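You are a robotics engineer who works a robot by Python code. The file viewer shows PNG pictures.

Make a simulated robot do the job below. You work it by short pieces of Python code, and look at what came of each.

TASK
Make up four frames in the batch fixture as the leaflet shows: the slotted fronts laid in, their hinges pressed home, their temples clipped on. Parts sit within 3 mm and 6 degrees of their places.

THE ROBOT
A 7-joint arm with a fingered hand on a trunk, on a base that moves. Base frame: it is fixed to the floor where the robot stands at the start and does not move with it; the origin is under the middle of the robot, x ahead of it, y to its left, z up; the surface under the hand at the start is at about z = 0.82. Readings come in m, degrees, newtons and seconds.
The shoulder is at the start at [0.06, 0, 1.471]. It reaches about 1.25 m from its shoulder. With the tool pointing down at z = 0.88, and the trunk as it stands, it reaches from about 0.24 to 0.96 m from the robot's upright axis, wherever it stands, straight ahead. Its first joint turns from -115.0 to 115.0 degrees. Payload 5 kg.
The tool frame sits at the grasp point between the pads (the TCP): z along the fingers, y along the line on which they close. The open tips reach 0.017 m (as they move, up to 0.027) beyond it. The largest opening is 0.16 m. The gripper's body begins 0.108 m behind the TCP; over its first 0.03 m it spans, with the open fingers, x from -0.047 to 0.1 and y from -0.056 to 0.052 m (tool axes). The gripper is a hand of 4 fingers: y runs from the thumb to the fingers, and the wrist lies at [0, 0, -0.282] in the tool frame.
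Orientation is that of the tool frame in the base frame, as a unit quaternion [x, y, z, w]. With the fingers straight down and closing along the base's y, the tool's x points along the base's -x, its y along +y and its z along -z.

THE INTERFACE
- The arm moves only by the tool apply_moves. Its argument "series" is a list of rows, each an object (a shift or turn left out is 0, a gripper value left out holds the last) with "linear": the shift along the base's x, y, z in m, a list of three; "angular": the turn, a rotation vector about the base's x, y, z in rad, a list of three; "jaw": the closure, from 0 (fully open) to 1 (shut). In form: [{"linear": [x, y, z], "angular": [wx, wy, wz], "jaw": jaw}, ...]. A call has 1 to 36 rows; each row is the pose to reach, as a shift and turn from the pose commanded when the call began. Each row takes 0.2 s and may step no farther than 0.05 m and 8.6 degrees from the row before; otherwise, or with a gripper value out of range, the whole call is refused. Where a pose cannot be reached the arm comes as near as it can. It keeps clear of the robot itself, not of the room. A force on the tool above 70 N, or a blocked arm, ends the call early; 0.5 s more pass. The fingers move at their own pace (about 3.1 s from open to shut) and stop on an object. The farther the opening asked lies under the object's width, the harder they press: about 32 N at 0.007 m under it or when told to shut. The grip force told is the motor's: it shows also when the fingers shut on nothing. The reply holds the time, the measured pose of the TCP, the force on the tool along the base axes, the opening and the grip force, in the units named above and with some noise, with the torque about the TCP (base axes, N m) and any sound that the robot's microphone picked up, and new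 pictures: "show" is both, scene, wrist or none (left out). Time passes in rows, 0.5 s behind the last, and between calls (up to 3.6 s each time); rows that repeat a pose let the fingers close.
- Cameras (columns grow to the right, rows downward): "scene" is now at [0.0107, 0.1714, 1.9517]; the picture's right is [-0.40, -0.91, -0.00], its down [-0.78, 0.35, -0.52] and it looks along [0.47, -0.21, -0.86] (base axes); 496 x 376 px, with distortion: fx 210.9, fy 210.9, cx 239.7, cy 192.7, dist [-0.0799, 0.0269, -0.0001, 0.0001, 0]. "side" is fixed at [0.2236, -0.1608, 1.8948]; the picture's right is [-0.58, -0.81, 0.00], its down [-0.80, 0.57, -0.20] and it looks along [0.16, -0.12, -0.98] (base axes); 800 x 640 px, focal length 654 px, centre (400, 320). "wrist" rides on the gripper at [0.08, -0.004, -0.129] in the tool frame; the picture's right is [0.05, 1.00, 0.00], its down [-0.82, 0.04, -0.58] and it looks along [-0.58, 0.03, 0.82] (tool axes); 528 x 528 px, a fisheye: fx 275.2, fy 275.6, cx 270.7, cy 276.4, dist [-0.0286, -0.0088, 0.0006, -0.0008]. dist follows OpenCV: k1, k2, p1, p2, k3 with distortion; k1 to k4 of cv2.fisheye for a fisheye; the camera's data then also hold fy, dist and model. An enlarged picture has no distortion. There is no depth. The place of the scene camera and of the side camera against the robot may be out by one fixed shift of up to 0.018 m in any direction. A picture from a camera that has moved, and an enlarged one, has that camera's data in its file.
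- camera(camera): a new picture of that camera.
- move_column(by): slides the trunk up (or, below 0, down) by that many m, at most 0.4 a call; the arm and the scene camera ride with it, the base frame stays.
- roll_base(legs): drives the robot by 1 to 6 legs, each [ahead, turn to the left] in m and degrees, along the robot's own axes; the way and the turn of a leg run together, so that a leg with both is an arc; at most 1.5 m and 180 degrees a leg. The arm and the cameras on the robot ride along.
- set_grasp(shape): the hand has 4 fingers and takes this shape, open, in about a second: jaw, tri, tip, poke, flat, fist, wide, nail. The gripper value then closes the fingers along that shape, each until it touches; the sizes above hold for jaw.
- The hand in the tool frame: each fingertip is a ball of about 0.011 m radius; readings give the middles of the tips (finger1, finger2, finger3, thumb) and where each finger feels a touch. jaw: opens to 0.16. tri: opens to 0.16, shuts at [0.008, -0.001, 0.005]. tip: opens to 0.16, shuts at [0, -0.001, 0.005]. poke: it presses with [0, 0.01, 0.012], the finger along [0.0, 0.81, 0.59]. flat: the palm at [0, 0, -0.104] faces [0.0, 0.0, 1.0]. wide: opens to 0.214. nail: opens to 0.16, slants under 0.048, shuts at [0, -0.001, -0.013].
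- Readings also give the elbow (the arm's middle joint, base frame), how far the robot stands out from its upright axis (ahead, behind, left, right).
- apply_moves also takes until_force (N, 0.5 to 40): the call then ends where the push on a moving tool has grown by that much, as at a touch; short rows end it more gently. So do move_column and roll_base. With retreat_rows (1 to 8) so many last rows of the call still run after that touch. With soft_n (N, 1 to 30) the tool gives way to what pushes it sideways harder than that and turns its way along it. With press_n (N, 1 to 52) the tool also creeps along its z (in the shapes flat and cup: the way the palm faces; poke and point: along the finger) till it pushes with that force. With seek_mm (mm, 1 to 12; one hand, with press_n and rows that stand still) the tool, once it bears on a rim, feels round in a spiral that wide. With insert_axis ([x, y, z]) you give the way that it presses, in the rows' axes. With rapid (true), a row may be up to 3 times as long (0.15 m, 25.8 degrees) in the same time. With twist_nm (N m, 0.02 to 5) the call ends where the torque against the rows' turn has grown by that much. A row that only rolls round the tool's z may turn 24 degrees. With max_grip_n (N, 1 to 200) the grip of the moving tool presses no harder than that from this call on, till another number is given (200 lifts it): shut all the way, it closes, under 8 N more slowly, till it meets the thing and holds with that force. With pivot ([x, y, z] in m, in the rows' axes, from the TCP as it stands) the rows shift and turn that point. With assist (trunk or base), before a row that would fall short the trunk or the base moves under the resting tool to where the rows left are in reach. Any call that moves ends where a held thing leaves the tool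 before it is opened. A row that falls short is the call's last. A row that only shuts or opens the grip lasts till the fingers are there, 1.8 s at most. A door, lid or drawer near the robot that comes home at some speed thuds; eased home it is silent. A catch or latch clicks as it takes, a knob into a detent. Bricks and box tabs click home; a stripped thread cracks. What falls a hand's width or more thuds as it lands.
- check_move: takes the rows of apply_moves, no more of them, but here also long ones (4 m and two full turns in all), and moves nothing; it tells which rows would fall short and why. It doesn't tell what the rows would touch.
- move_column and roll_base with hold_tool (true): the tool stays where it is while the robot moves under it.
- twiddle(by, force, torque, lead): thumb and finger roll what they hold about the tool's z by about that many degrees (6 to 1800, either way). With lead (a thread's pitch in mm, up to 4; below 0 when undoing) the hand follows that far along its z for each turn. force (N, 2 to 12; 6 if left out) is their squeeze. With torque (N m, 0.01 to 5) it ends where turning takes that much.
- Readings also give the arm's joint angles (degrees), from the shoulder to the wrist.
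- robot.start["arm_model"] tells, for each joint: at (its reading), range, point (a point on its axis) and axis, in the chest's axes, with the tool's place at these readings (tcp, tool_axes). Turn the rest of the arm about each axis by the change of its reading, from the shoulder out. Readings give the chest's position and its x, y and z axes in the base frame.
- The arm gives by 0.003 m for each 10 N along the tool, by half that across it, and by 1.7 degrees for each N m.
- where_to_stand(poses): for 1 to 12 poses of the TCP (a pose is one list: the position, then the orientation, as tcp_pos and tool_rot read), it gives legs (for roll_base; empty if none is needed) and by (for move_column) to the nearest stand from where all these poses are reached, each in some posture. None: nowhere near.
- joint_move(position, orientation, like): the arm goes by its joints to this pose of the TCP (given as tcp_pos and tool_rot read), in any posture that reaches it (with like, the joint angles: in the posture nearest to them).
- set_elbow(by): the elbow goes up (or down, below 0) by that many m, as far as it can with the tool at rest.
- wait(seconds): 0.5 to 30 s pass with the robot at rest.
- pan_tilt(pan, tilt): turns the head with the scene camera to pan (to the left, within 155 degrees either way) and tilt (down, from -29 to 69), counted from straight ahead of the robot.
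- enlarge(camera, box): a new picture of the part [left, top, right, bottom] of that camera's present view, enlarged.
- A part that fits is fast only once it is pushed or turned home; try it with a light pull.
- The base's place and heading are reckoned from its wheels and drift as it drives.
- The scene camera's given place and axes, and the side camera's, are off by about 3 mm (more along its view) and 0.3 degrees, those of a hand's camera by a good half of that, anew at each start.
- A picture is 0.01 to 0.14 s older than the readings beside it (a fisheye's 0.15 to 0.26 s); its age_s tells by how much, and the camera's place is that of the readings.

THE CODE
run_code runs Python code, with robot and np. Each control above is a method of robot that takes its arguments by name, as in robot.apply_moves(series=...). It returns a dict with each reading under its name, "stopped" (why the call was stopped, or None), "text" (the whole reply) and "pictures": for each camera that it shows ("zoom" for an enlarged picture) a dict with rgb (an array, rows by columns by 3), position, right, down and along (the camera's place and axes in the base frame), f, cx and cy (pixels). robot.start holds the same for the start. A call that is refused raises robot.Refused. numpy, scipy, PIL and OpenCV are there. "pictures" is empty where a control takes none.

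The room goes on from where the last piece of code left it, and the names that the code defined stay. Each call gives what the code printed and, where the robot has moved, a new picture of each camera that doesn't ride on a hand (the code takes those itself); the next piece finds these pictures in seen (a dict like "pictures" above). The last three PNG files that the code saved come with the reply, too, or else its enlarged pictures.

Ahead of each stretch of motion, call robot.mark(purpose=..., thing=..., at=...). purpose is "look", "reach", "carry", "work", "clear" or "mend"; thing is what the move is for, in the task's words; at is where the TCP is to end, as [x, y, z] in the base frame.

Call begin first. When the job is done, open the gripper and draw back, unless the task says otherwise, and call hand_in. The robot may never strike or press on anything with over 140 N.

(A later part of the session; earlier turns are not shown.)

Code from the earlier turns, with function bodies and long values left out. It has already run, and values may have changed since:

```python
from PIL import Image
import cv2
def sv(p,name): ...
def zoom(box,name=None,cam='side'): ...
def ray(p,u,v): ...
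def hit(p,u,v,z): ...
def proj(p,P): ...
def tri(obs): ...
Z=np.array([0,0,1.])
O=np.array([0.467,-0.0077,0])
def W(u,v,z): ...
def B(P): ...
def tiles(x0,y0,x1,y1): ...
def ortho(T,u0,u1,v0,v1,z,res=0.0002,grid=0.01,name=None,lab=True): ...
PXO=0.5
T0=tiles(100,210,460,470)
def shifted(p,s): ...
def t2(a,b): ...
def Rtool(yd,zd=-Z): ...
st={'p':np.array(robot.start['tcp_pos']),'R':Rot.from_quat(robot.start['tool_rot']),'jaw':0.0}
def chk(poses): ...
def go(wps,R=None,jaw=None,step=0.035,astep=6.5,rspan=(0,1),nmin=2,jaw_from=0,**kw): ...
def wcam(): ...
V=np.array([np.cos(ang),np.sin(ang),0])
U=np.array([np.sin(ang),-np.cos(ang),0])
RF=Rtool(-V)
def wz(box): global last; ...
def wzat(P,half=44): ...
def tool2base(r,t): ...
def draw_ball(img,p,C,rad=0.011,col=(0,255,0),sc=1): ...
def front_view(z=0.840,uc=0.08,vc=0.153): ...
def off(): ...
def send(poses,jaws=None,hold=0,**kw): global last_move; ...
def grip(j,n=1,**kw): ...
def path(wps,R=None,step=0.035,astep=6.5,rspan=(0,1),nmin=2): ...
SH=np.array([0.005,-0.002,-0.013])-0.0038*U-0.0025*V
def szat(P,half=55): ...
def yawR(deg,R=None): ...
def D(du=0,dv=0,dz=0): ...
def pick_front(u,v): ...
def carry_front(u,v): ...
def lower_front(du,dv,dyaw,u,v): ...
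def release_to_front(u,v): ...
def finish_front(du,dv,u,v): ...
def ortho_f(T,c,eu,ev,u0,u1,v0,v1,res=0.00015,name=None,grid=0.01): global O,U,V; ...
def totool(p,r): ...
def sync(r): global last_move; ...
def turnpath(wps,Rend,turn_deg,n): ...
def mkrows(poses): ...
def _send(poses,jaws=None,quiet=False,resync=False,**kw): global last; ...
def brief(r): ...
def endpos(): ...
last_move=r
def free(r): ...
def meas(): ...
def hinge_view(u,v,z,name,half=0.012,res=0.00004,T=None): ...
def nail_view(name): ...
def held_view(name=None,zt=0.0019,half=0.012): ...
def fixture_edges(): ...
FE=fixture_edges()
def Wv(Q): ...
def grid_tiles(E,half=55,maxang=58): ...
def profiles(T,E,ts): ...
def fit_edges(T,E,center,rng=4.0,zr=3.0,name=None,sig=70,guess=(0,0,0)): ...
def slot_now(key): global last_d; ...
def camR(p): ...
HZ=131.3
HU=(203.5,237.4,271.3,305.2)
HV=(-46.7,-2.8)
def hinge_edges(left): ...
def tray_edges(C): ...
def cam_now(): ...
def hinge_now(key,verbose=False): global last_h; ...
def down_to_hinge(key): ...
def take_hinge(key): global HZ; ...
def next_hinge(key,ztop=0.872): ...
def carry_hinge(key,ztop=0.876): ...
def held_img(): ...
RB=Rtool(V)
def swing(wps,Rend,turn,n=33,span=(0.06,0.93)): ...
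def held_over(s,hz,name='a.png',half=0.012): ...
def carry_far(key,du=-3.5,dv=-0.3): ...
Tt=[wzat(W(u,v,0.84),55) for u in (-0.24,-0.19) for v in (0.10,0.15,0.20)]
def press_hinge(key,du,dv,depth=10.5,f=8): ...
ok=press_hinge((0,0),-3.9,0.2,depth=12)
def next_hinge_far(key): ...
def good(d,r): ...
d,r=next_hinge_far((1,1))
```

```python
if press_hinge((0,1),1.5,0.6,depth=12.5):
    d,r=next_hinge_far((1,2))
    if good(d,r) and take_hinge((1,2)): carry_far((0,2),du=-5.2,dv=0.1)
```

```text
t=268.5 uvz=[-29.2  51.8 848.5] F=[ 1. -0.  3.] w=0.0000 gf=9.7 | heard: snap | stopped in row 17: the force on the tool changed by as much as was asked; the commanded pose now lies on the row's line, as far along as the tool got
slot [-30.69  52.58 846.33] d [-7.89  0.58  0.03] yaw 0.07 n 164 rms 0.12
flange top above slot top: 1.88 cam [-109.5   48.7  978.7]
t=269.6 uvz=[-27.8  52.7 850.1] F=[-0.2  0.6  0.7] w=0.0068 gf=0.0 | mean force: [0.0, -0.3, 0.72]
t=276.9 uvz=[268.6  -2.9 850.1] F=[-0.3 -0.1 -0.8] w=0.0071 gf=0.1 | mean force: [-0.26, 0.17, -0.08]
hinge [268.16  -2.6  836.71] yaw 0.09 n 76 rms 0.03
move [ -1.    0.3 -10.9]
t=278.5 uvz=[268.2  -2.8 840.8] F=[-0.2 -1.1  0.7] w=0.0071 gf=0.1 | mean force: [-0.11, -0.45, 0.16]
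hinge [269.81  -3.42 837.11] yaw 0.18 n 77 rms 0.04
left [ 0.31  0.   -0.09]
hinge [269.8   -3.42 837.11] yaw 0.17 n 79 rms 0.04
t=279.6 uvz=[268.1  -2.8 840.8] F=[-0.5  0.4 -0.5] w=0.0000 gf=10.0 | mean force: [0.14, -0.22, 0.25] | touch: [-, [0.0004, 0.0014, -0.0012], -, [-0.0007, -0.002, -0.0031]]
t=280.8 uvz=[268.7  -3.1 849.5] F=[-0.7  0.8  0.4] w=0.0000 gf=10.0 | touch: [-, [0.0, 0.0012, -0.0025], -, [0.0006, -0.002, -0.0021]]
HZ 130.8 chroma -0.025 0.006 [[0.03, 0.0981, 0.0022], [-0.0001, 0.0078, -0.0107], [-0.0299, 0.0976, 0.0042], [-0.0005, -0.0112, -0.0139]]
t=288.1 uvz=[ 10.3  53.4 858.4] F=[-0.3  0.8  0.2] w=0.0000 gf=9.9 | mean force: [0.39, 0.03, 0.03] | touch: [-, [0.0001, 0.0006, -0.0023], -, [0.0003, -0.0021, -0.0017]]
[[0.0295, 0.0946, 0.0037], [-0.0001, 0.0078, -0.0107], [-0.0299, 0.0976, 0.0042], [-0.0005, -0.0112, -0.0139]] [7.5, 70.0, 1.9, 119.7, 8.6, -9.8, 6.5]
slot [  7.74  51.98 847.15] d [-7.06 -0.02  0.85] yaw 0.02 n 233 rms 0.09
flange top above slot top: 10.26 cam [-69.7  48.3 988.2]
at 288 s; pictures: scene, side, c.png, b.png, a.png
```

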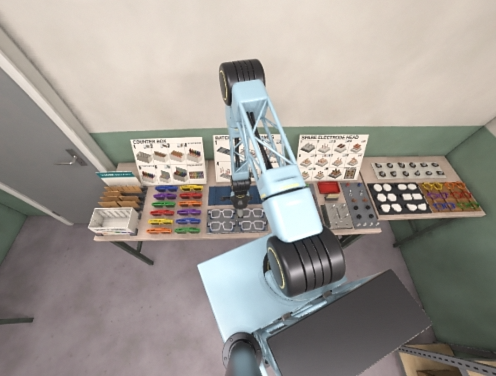

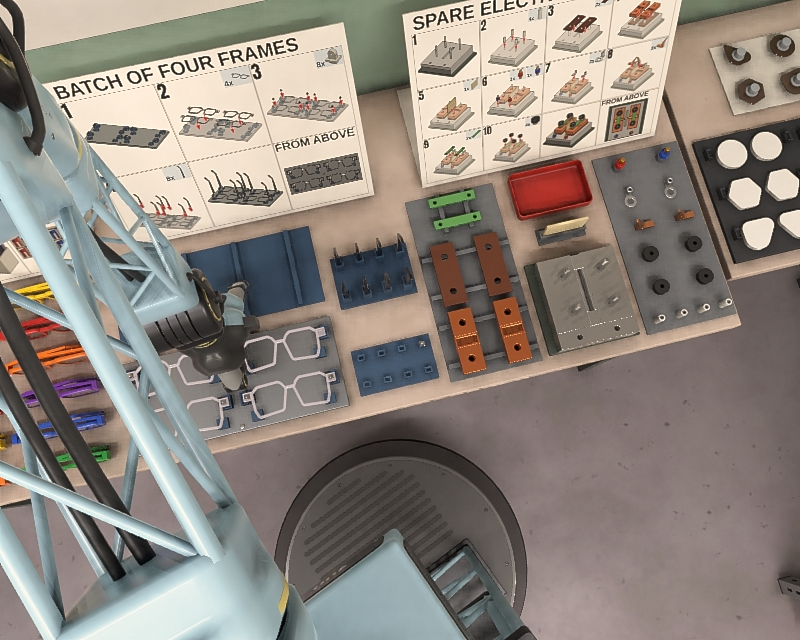

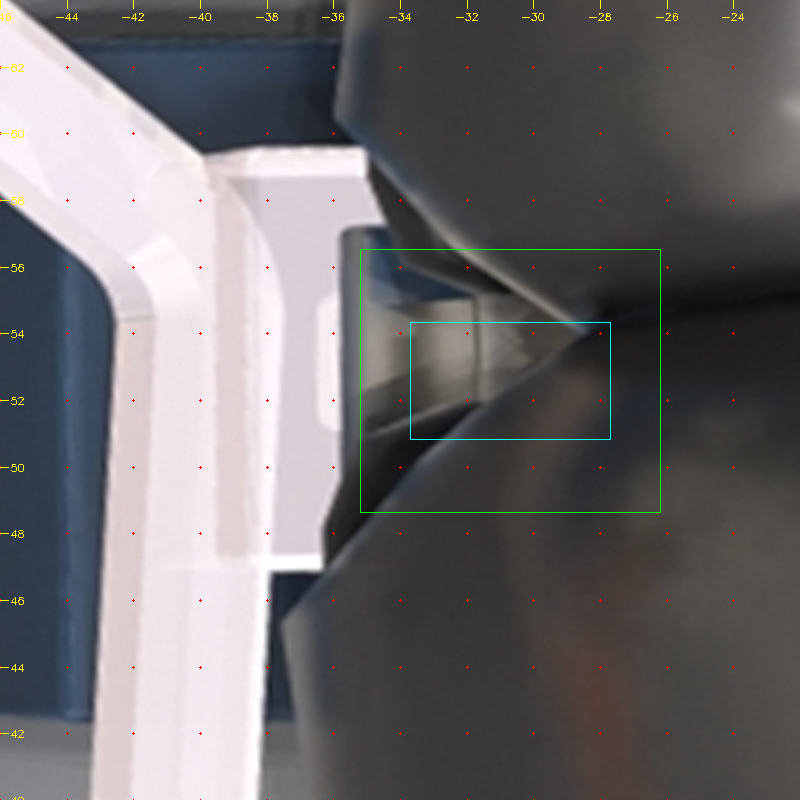

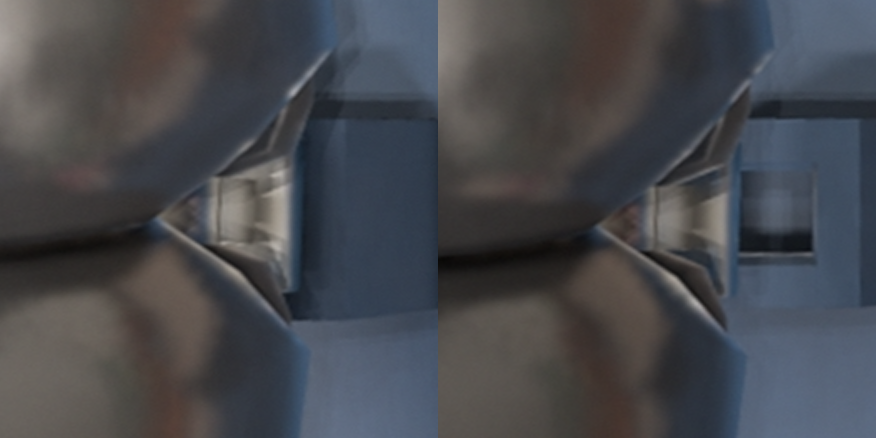

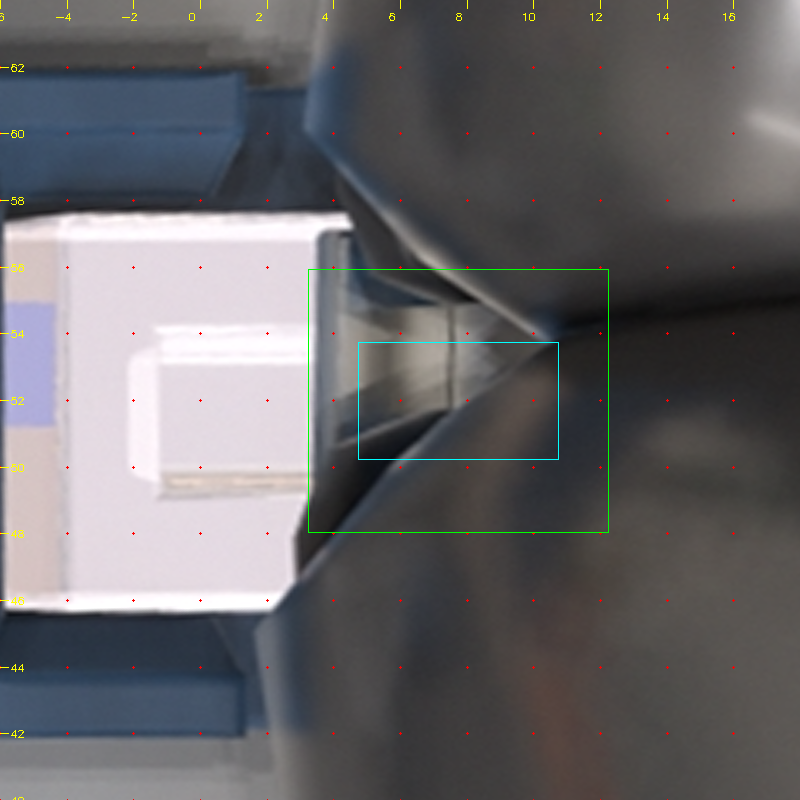

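```python
ok=press_hinge((0,2),-1.0,-1.1,depth=14.5); print(ok,last_move['fingertips'])
```

```text
t=292.6 uvz=[ 10.3  52.3 848.7] F=[-0.4  0.   1.8] w=0.0000 gf=9.8 | touch: [-, [-0.0003, 0.0003, -0.0021], -, [-0.0003, -0.0011, -0.0023]] | heard: snap | stopped in row 20: the force on the tool changed by as much as was asked; the commanded pose now lies on the row's line, as far along as the tool got
slot [  7.14  52.94 847.2 ] d [-7.66  0.94  0.9 ] yaw 0.07 n 217 rms 0.10
flange top above slot top: 0.61 cam [-70.9  48.2 978.6]
True [[0.0295, 0.0946, 0.0037], [-0.0001, 0.0078, -0.0107], [-0.0307, 0.0946, 0.0055], [-0.0005, -0.0112, -0.0139]]
at 293 s; pictures: scene, side, c.png
```

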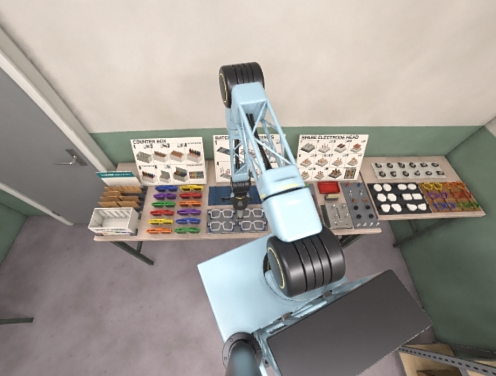

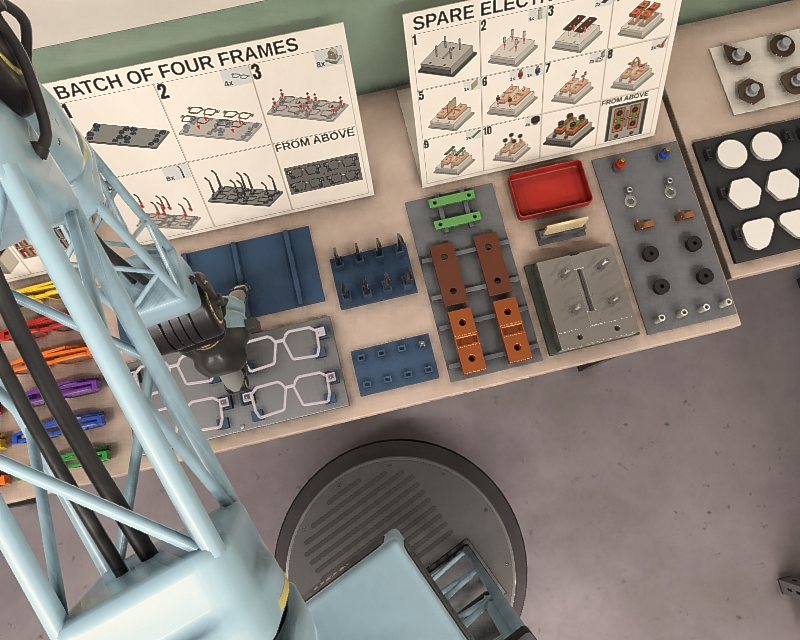

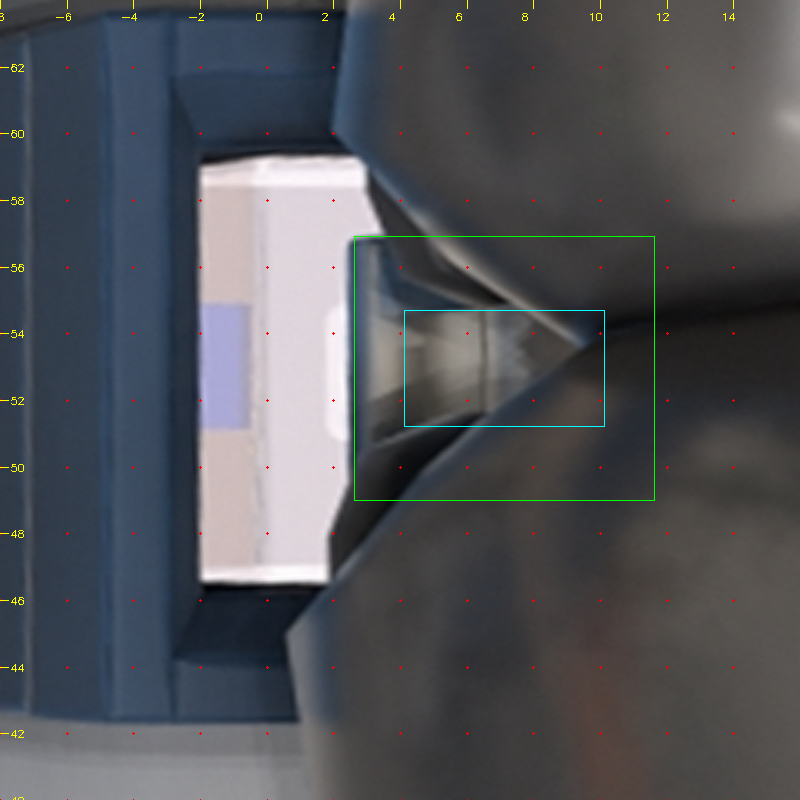

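```python
d,r=next_hinge_far((1,3))
if good(d,r) and take_hinge((1,3)): carry_far((0,3),du=-5.5,dv=-0.2)
```

```text
t=293.8 uvz=[ 10.2  52.2 848.2] F=[-0.2 -0.5  0.4] w=0.0053 gf=0.1 | mean force: [-0.33, -0.17, 0.53]
t=301.1 uvz=[301.1  -5.4 851. ] F=[-0.4 -0.1 -0.8] w=0.0067 gf=0.0 | mean force: [-0.41, -0.34, -0.13]
hinge [302.49  -3.31 837.04] yaw 0.03 n 66 rms 0.02
move [  1.2   0.7 -11.5]
t=302.7 uvz=[302.8  -3.8 839.2] F=[-0.4  0.4 -0.3] w=0.0067 gf=0.0 | mean force: [-0.33, -0.13, -0.05]
hinge [303.19  -4.16 836.5 ] yaw 0.09 n 58 rms 0.03
left [ 0.2  -0.49 -0.2 ]
hinge [303.18  -4.19 836.48] yaw 0.08 n 63 rms 0.03
t=303.8 uvz=[302.7  -4.  839.3] F=[ 0.  -0.3  1.4] w=0.0000 gf=10.0 | mean force: [0.15, 0.08, -0.07]
t=305.3 uvz=[302.3  -3.1 847.9] F=[ 0.7  0.3 -0.6] w=0.0000 gf=9.4
HZ 130.9 chroma -0.011 -0.011 [[0.03, 0.1056, -0.0002], [0.0002, 0.0083, -0.0116], [-0.0305, 0.0958, 0.0048], [-0.0002, -0.0116, -0.0149]]
t=312.7 uvz=[143.2  52.3 859.6] F=[ 0.4  0.1 -0.1] w=0.0000 gf=10.2 | mean force: [0.22, -0.14, 0.06]
[[0.03, 0.1056, -0.0002], [0.0002, 0.0083, -0.0116], [-0.0304, 0.0952, 0.0051], [-0.0002, -0.0116, -0.0149]] [21.4, 70.0, -1.2, 122.2, -5.4, -12.3, 5.5]
slot [144.56  52.57 846.52] d [-5.24  0.47  0.22] yaw 0.06 n 141 rms 0.13
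flange top above slot top: 10.37 cam [ 63.4  47.4 987.8]
at 313 s; pictures: scene, side, b.png, a.png
```

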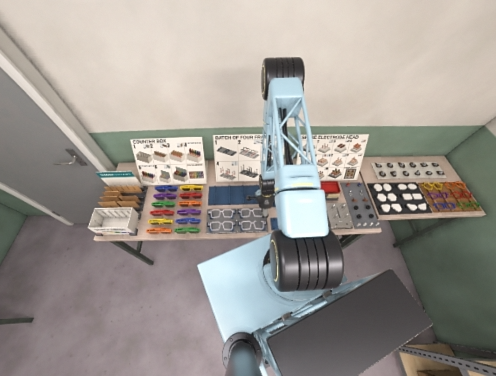

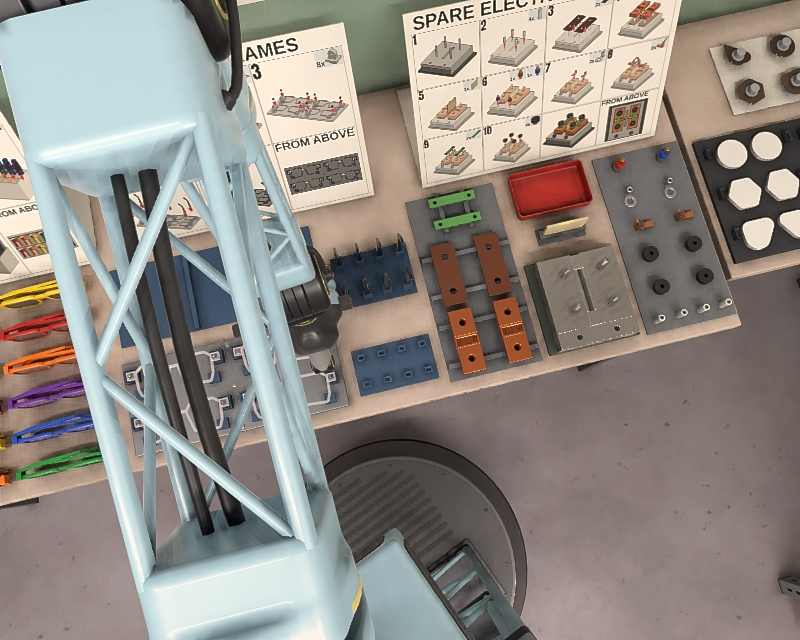

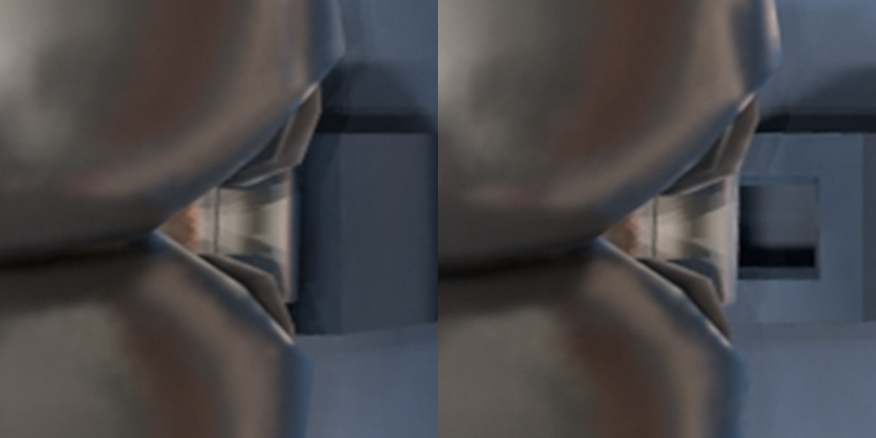

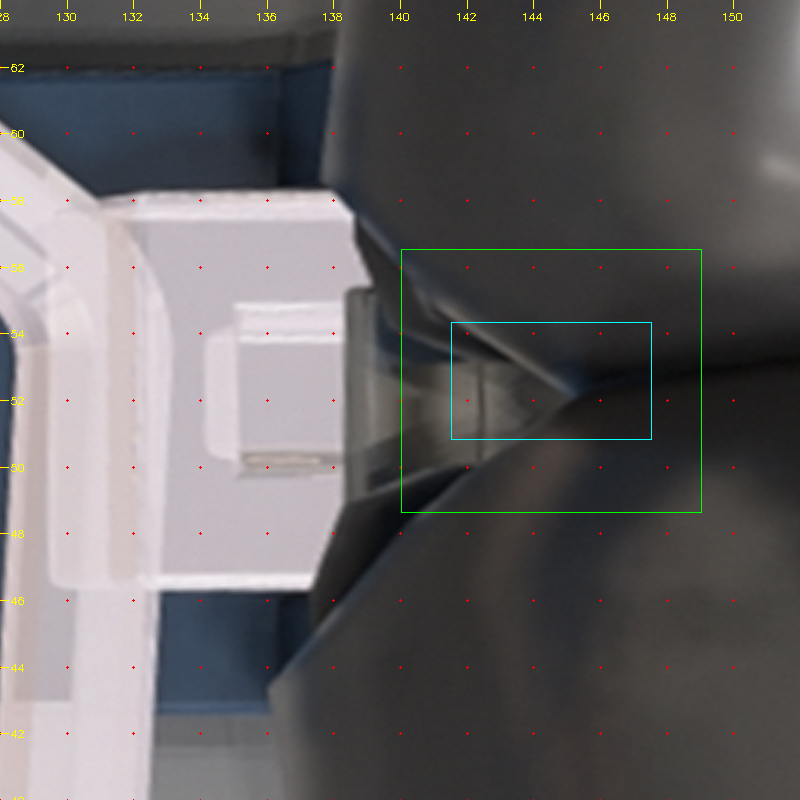

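```python
zoom([300,250,390,350],'a.png'); sv(wcam(),'b.png'); sv(wz([230,290,420,480]),'c.png')
```

```text
at 313 s; pictures: a.png, b.png, c.png
```

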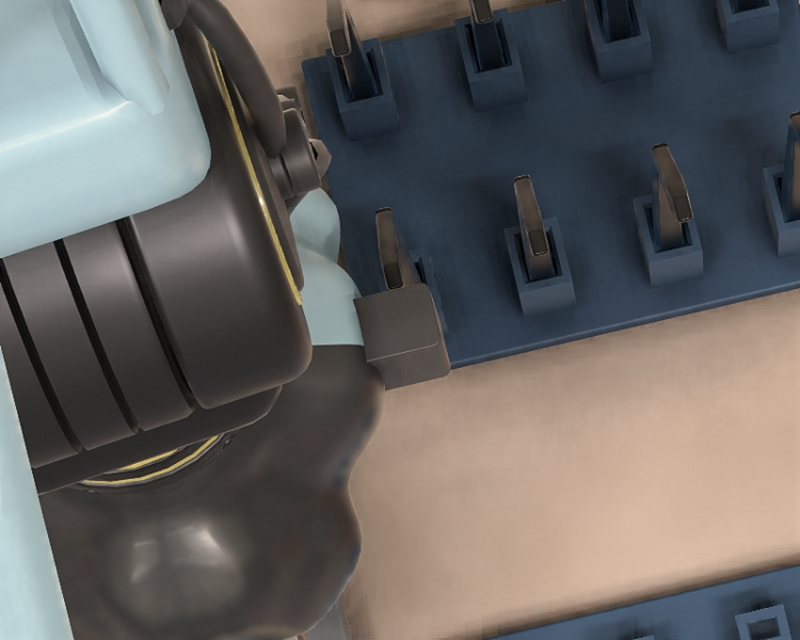

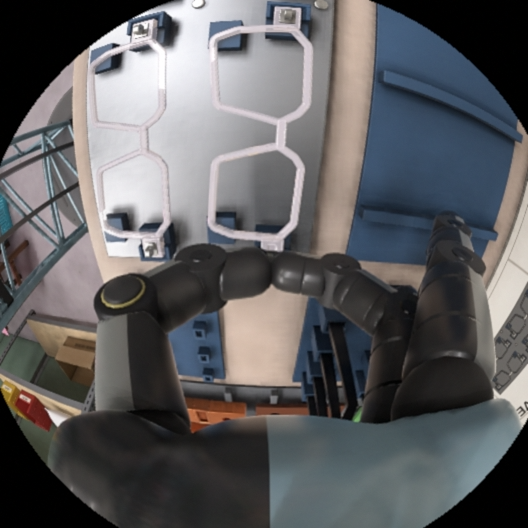

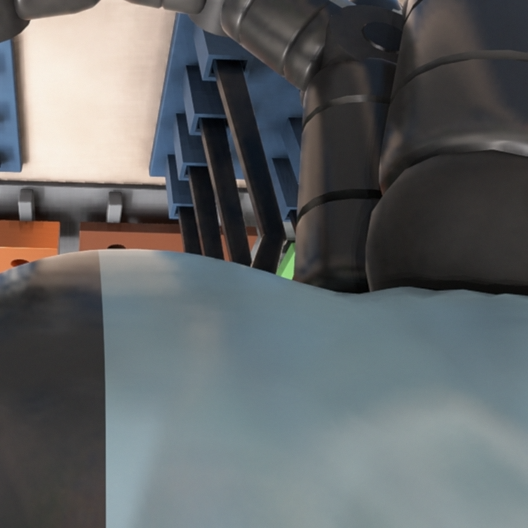

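```python
ok=press_hinge((0,3),0.85,1.15,depth=14.5); print(ok,last_move['fingertips'])
```

```text
t=317.1 uvz=[145.   52.5 849.6] F=[ 0.7 -0.7  2.4] w=0.0000 gf=10.6 | touch: [-, [-0.0015, 0.0006, -0.0018], -, [-0.0014, -0.0024, -0.0016]] | heard: snap | stopped in row 19: the force on the tool changed by as much as was asked; the commanded pose now lies on the row's line, as far along as the tool got
slot [143.97  53.25 846.68] d [-5.83  1.15  0.38] yaw -0.05 n 121 rms 0.09
flange top above slot top: 1.10 cam [ 64.4  49.6 978.7]
True [[0.03, 0.1056, -0.0002], [-0.0001, 0.0084, -0.011], [-0.0304, 0.0952, 0.0051], [-0.0002, -0.0116, -0.0149]]
at 317 s; pictures: scene, side, c.png
```

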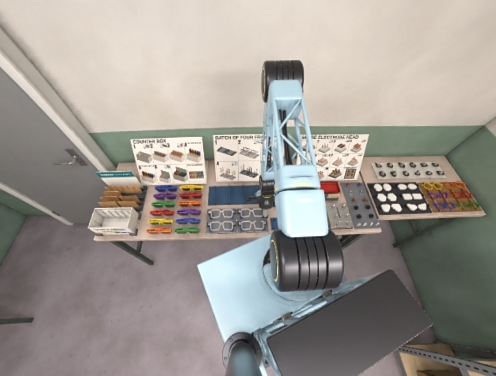

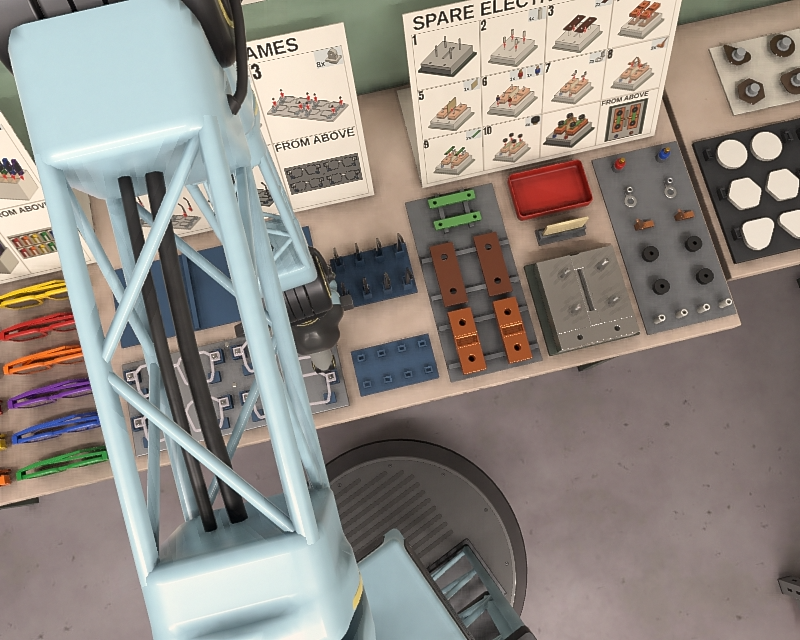

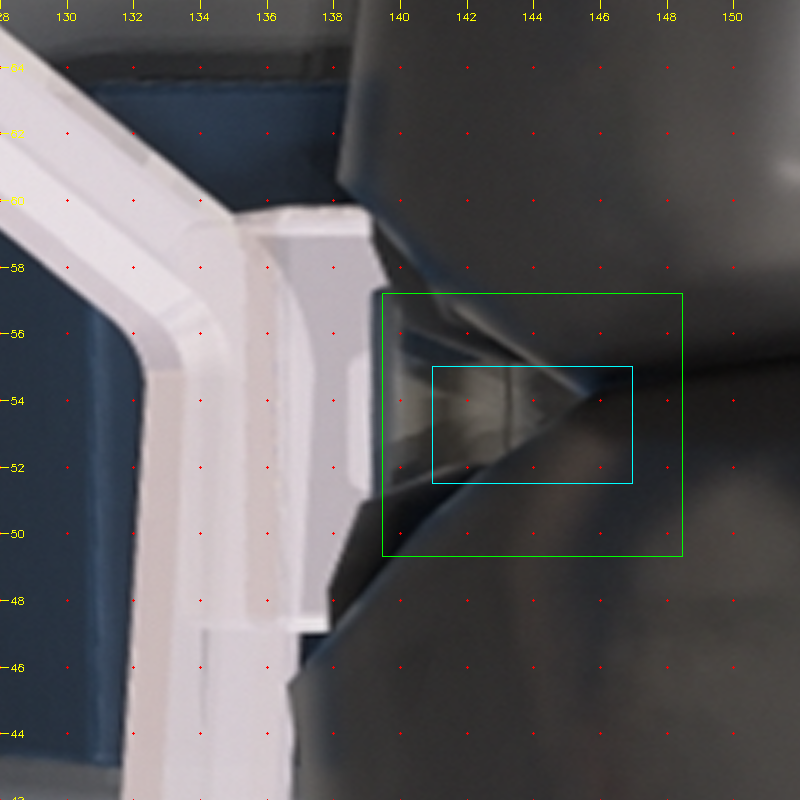

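```python
c=B(st['p']); robot.mark(purpose='clear',thing='hinge',at=list(W(0.13,0.15,0.925)))
r=grip(0.955,1)
if free(r):
    r=go([W(c[0],c[1],0.868),W(0.135,0.075,0.90),W(0.125,0.15,0.925)],RB,step=0.025)
    robot.mark(purpose='reach',thing='temple',at=list(W(0.2,0.157,0.905)))
    r=robot.set_grasp(shape='tip'); st['jaw']=0
    pp=path([W(0.145,0.157,0.915)],RB,step=0.003)
    r=send(pp,[0.88]*len(pp),hold=3); print(r['fingertips'])
    sv(wcam(),'a.png')
def vortho(T,u,v0,v1,z0,z1,res=0.00015,name=None,grid=0.01):
    """picture on the upright plane u=const: v to the right, z up"""
    vs=np.arange(v0,v1,res)+res/2; zs=np.arange(z1,z0,-res)-res/2; vv,zz=np.meshgrid(vs,zs)
    P=O+u*U+vv[...,None]*V+zz[...,None]*Z; out=np.zeros(vv.shape+(3,),np.uint8); best=np.zeros(vv.shape)
    for p in T:
        q=proj(p,P).astype(np.float32); h,w=p['rgb'].shape[:2]
        m=np.minimum(np.minimum(q[...,0],w-1-q[...,0]),np.minimum(q[...,1],h-1-q[...,1]))*(((P-p['position'])@p['along'])>0)
        im=cv2.remap(np.asarray(p['rgb']).astype(np.uint8),q[...,0]-PXO,q[...,1]-PXO,cv2.INTER_CUBIC); s=m>best; out[s]=im[s]; best[s]=m[s]
    out=(255*(out/255.)**0.65).astype(np.uint8); raw=out.copy()
    if grid:
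        for g in np.arange(np.ceil(v0/grid),v1/grid):
            x=int(round((g*grid-v0)/res)); cv2.putText(out,'%d'%round(g*grid*1000),(x-12,14),0,0.35,(255,255,0),1)
            for h_ in np.arange(np.ceil(z0/grid),z1/grid): cv2.circle(out,(x,int(round((z1-h_*grid)/res))),1,(255,0,0),-1)
        for g in np.arange(np.ceil(z0/grid),z1/grid): cv2.putText(out,'%d'%round(g*grid*1000),(2,int(round((z1-g*grid)/res))+4),0,0.35,(255,255,0),1)
    if name: Image.fromarray(out).save(name)
    return raw
TT=[wzat(W(0.2,v,z),50) for v in (0.09,0.15) for z in (0.84,0.88,0.92,0.95)]
vortho(TT,0.1995,0.06,0.19,0.82,0.97,name='b.png'); print(cam_now())
```

```text
t=318.6 uvz=[144.9  52.4 849.2] F=[0.4 0.5 0.3] w=0.0068 gf=0.1 | mean force: [-0.11, -0.16, 0.24]
t=320.9 uvz=[123.9 150.7 926.4] F=[-0.   0.9 -0.3] w=0.0068 gf=0.0
t=328.0 uvz=[143.2 156.2 914. ] F=[-0.9  0.1  0.2] w=0.0196 gf=0.0 | mean force: [0.33, 0.18, -0.01]
[[0.0298, 0.1251, -0.0154], [0.0003, 0.0202, 0.0059], [-0.0299, 0.1221, -0.0119], [-0.0001, -0.0225, 0.0042]]
[  62.56058083  153.51173807 1043.        ]
at 328 s; pictures: scene, side, a.png, b.png
```

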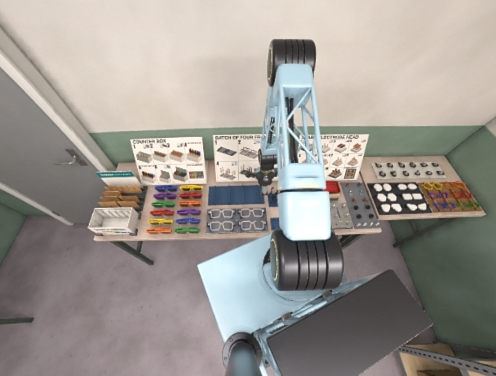

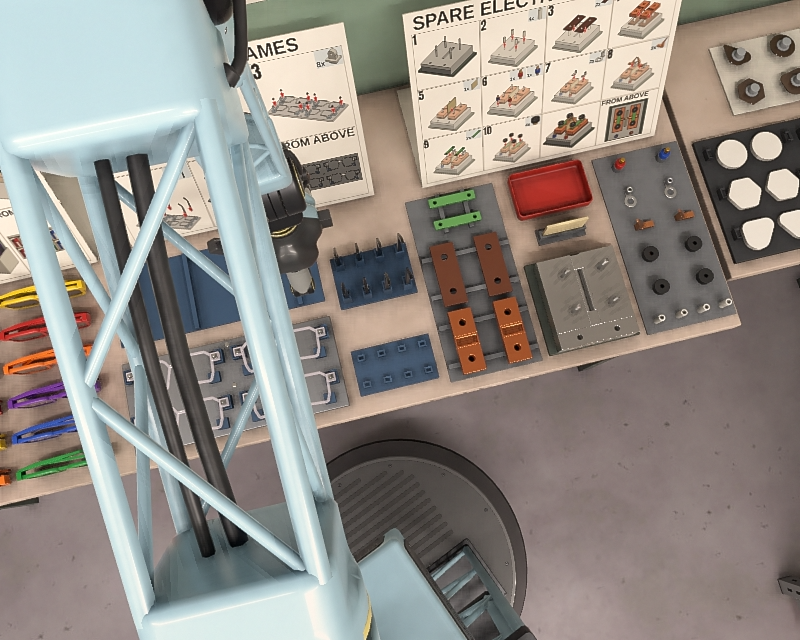

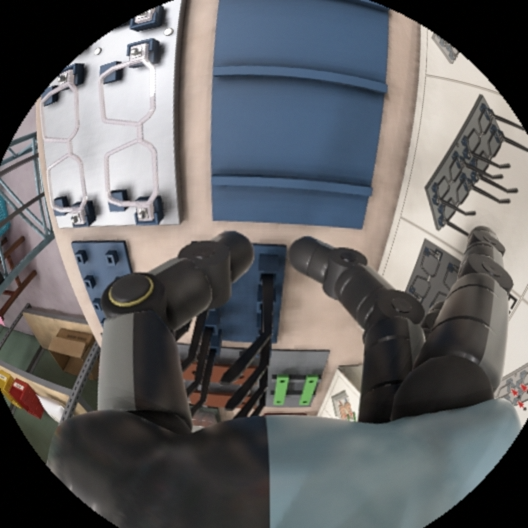

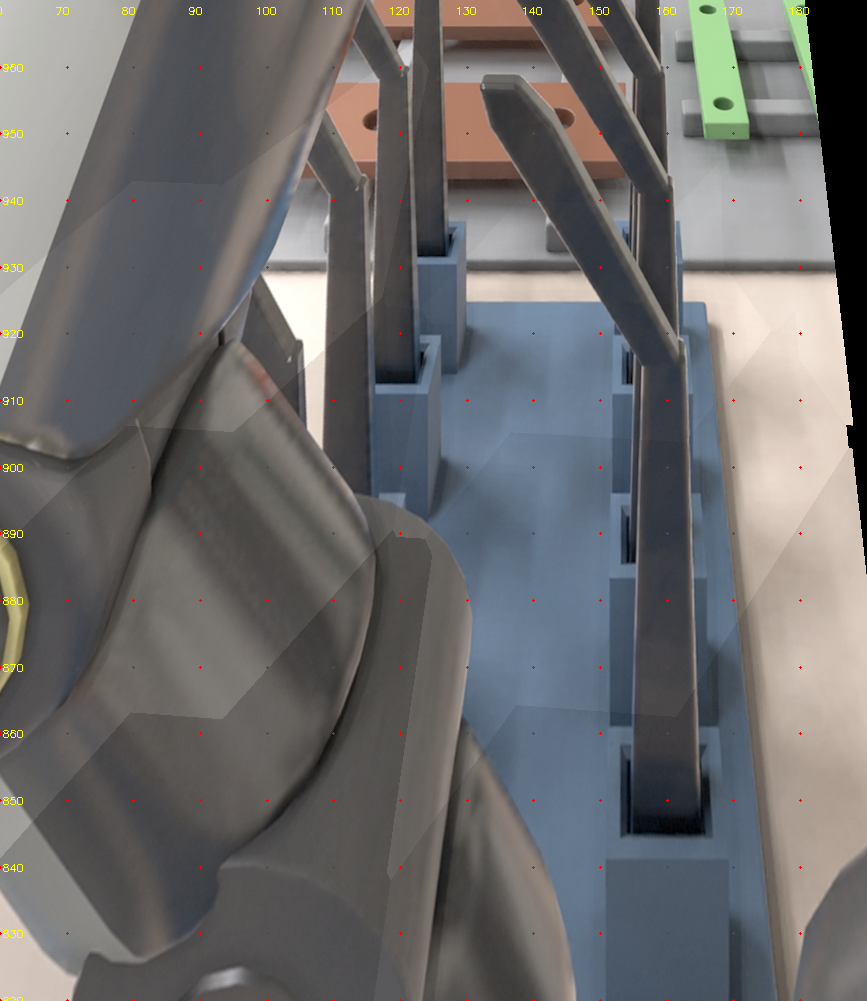

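```python
m=meas()/1000
TF_=[wzat(W(m[0],m[1]+dv,m[2]+dz),70) for dv in (-0.045,0,0.045) for dz in (-0.005,0.03,0.06,0.09)]
vortho(TF_,m[0],m[1]-0.09,m[1]+0.09,m[2]-0.03,m[2]+0.11,name='a.png'); print(m)
ps=[shifted(p,SH) for p in T0]
ortho(ps,0.185,0.325,0.08,0.185,0.846,0.00014,name='b.png');
ortho(ps,0.185,0.325,0.065,0.17,0.917,0.00014,name='c.png');
```

```text
[0.14324292 0.15623561 0.914     ]
at 328 s; pictures: a.png, b.png, c.png
```

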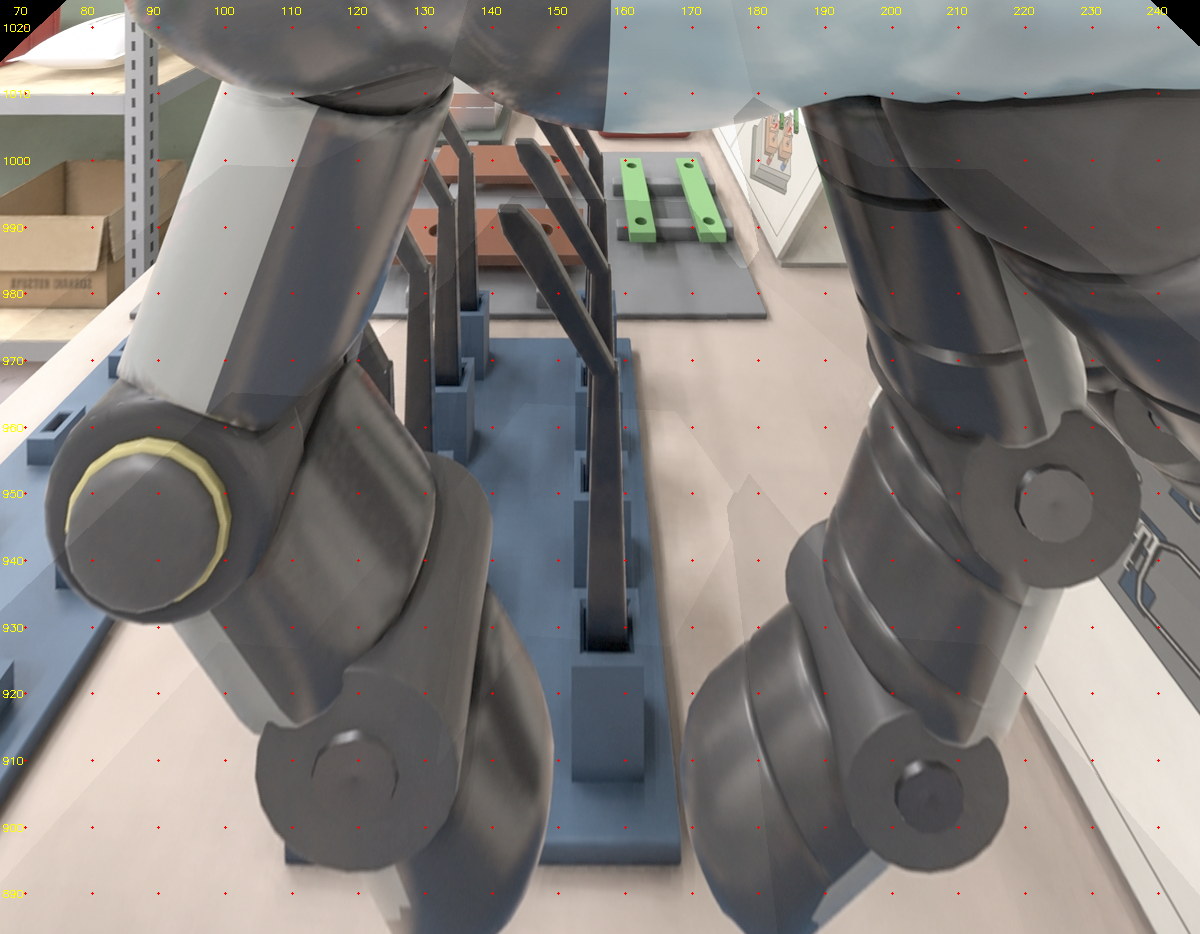

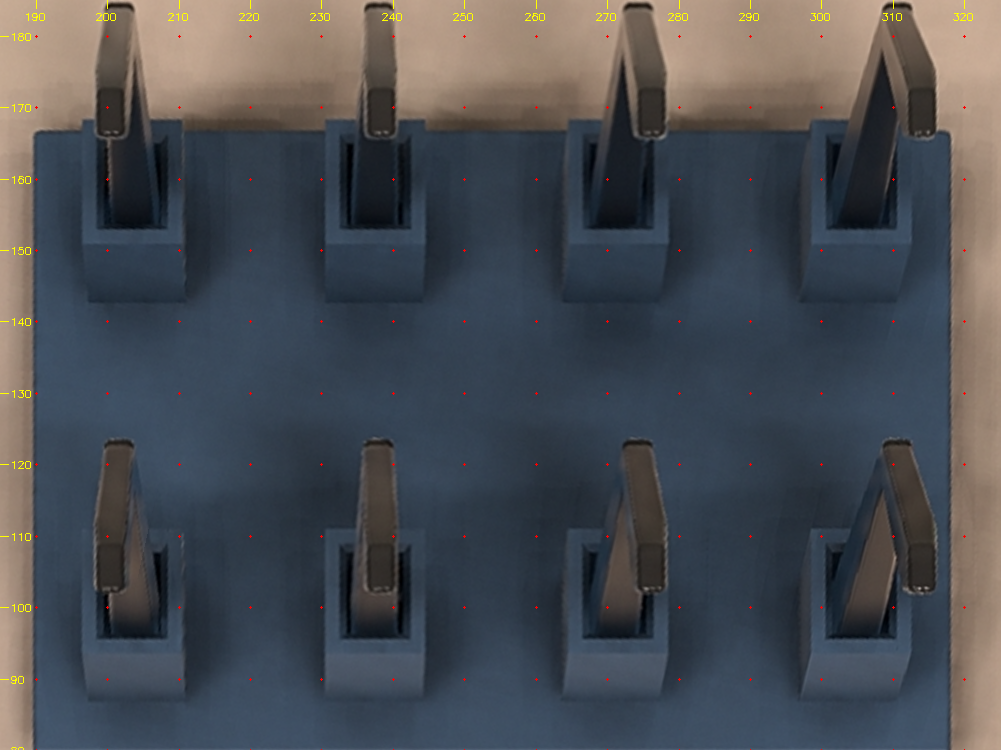

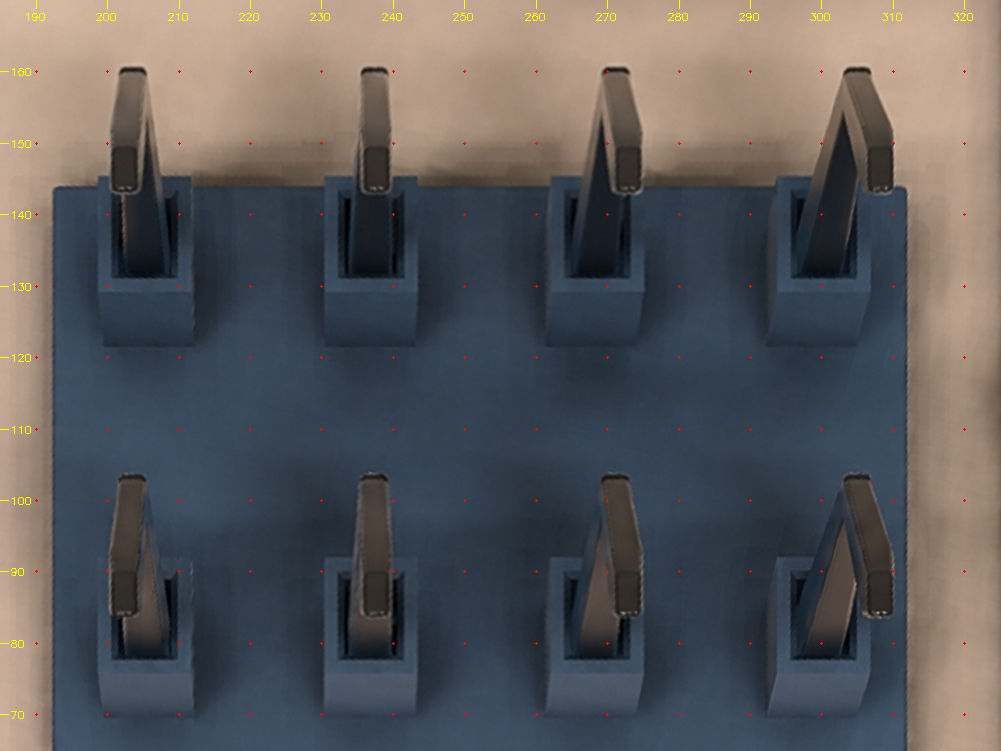

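```python
TU=(203.5,237.4,271.3,305.2); TV=(157.5,100.55); ZH=853.0
def rack_edges(C):
    E=[]
    for j in range(2):
        for i in range(4):
            c=np.array([TU[i],TV[j]]); h=np.array([7.05,8.6])
            for n in ((-1,0),(1,0),(0,-1),(0,1)):
                n=np.array(n); t_=np.array([-n[1],n[0]])
                for t in np.linspace(-0.85,0.85,12): E.append((*(c+n*h+t_*h*t),ZH,*n,0))
    for t in np.linspace(0.03,0.97,50):
        E.append((188.5+131.6*t,173.4,825.0,0,1,1)); E.append((188.5+131.6*t,85.5,825.0,0,-1,1))
    for t in np.linspace(0.03,0.97,35):
        E.append((188.5,85.5+87.9*t,825.0,-1,0,1)); E.append((320.1,85.5+87.9*t,825.0,1,0,1))
    return np.array(E)
def report(info):
    E_,res=info['E'],info['res']; keys=[(round(e[0]/34),round(e[1]/56),e[3],e[4],e[5]) for e in E_]
    for key in sorted(set(keys)):
        m=np.array([k==key for k in keys])
        if m.sum()>4: print(E_[m][:,:2].mean(0).round(0),np.array(key[2:]),m.sum(),np.median(res[m]).round(2))
TF=grid_tiles(FE); d,yw,info=fit_edges(TF,FE,(150,52),guess=(-5.5,1,0)); print('fixture',d.round(2),yw,info['n'],info['rms'])
RE=rack_edges(cam_now()); TR=grid_tiles(RE); d2,yw,info=fit_edges(TR,RE,(203,157),guess=d.round(1),rng=2.5); print('rack',d2.round(2),yw,info['n'],info['rms']); report(info)
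ortho(TR,0.17,0.33,0.09,0.19,(ZH+d2[2])/1000,0.00014,name='a.png');
```

```text
fixture [-6.11  2.33 -0.01] 0.015723201551966985 132 0.12311473026121848
rack [-5.37  2.17  0.48] 0.1124178088372911 82 0.06012878587202604
[182. 160.] [-1.  0.  1.] 12 -0.08
[190. 160.] [-1.  0.  0.] 12 0.03
[258. 106.] [-1.  0.  0.] 8 -0.02
[264. 111.] [0. 1. 0.] 6 -0.03
[292. 106.] [-1.  0.  0.] 7 -0.09
at 328 s; pictures: a.png
```

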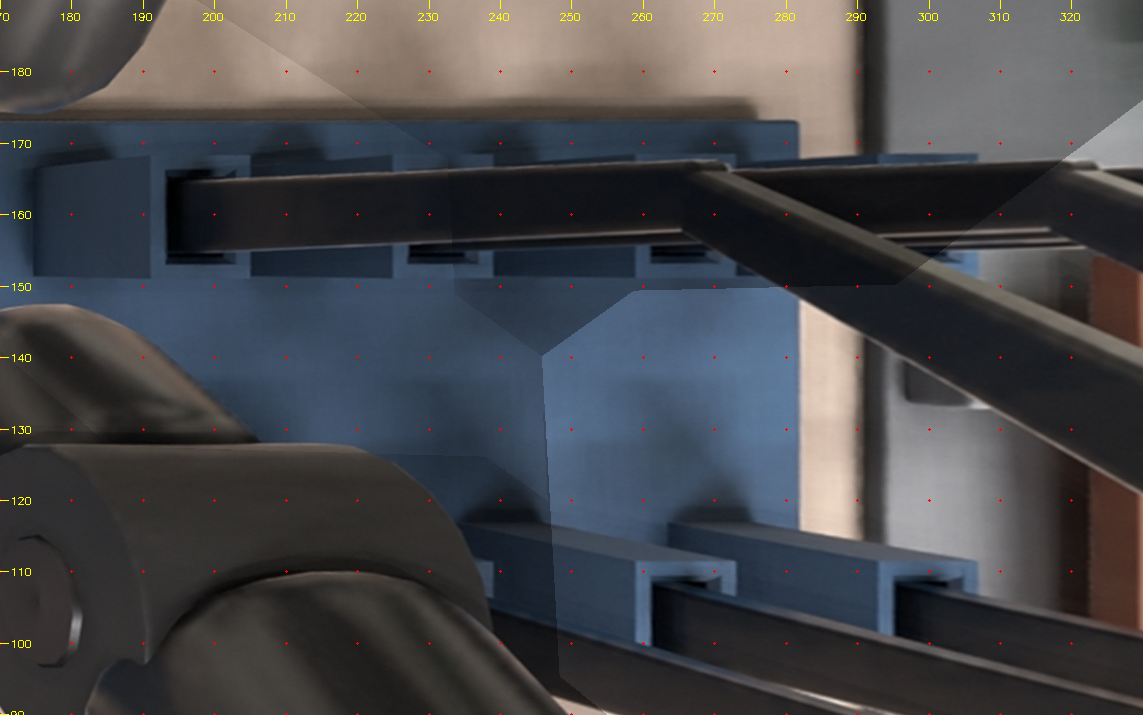

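```python
p=robot.camera(camera='wrist')['pictures']['wrist']
Image.fromarray(np.asarray(p['rgb']).astype(np.uint8)).resize((1056,1056),Image.BICUBIC).save('w.png')
s=zoom([400,150,800,470],'s.png')
```

```text
at 328 s; pictures: w.png, s.png
```

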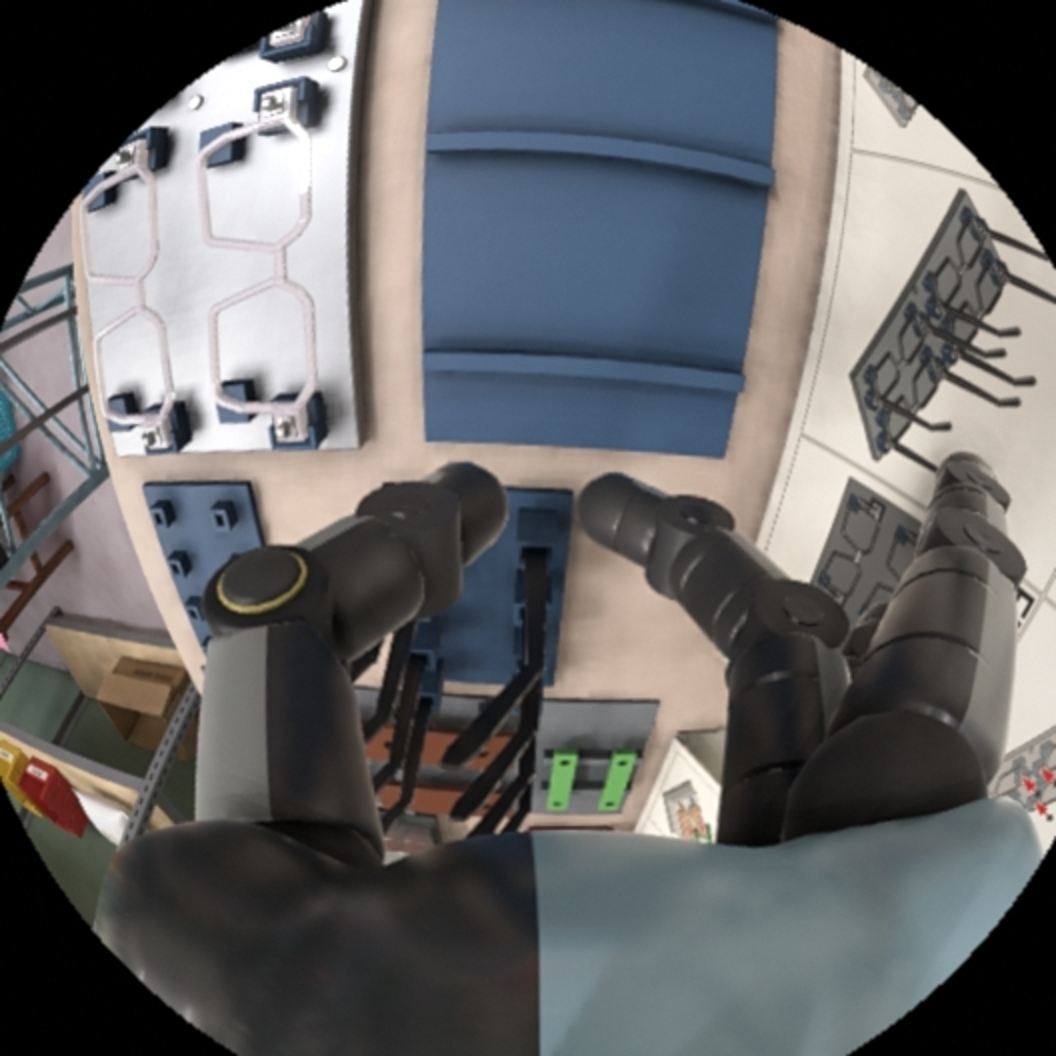

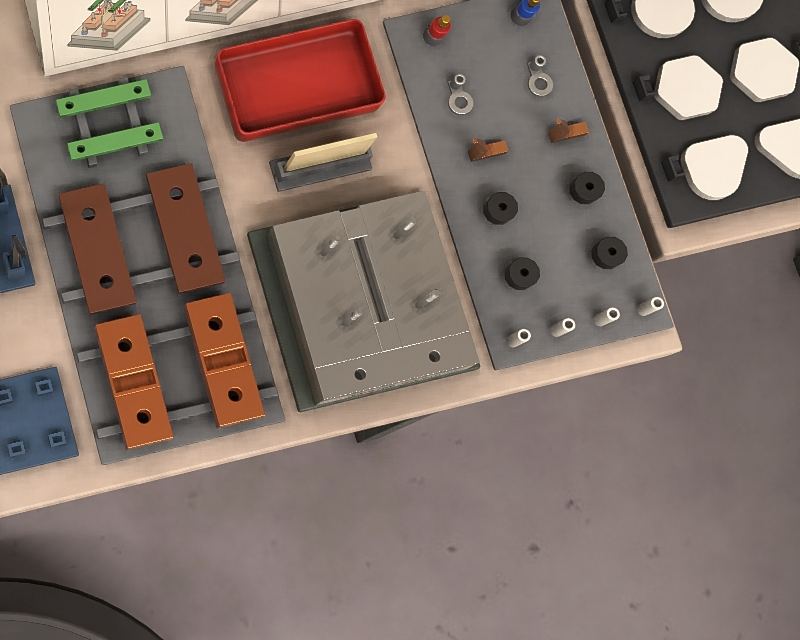

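```python
z1=wz([220,210,330,320]); sv(z1,'a.png')
z2=wz([215,290,335,410])
im=np.asarray(z2['rgb']).astype(float); Image.fromarray((255*(im/255)**0.6).astype(np.uint8)).save('b.png')
print(cam_now(), B(last['tcp_pos'])*1000, last.get('tips') or [k for k in last.keys()])
vortho([z1,z2],0.1981,0.12,0.19,0.84,0.97,res=0.00015,name='c.png')
```

```text
Traceback (most recent call last):
  File "code98", line 5, in <module>
    print(cam_now(), B(last['tcp_pos'])*1000, last.get('tips') or [k for k in last.keys()])
                       ~~~~^^^^^^^^^^^
KeyError: 'tcp_pos'
at 328 s; pictures: a.png, b.png
```

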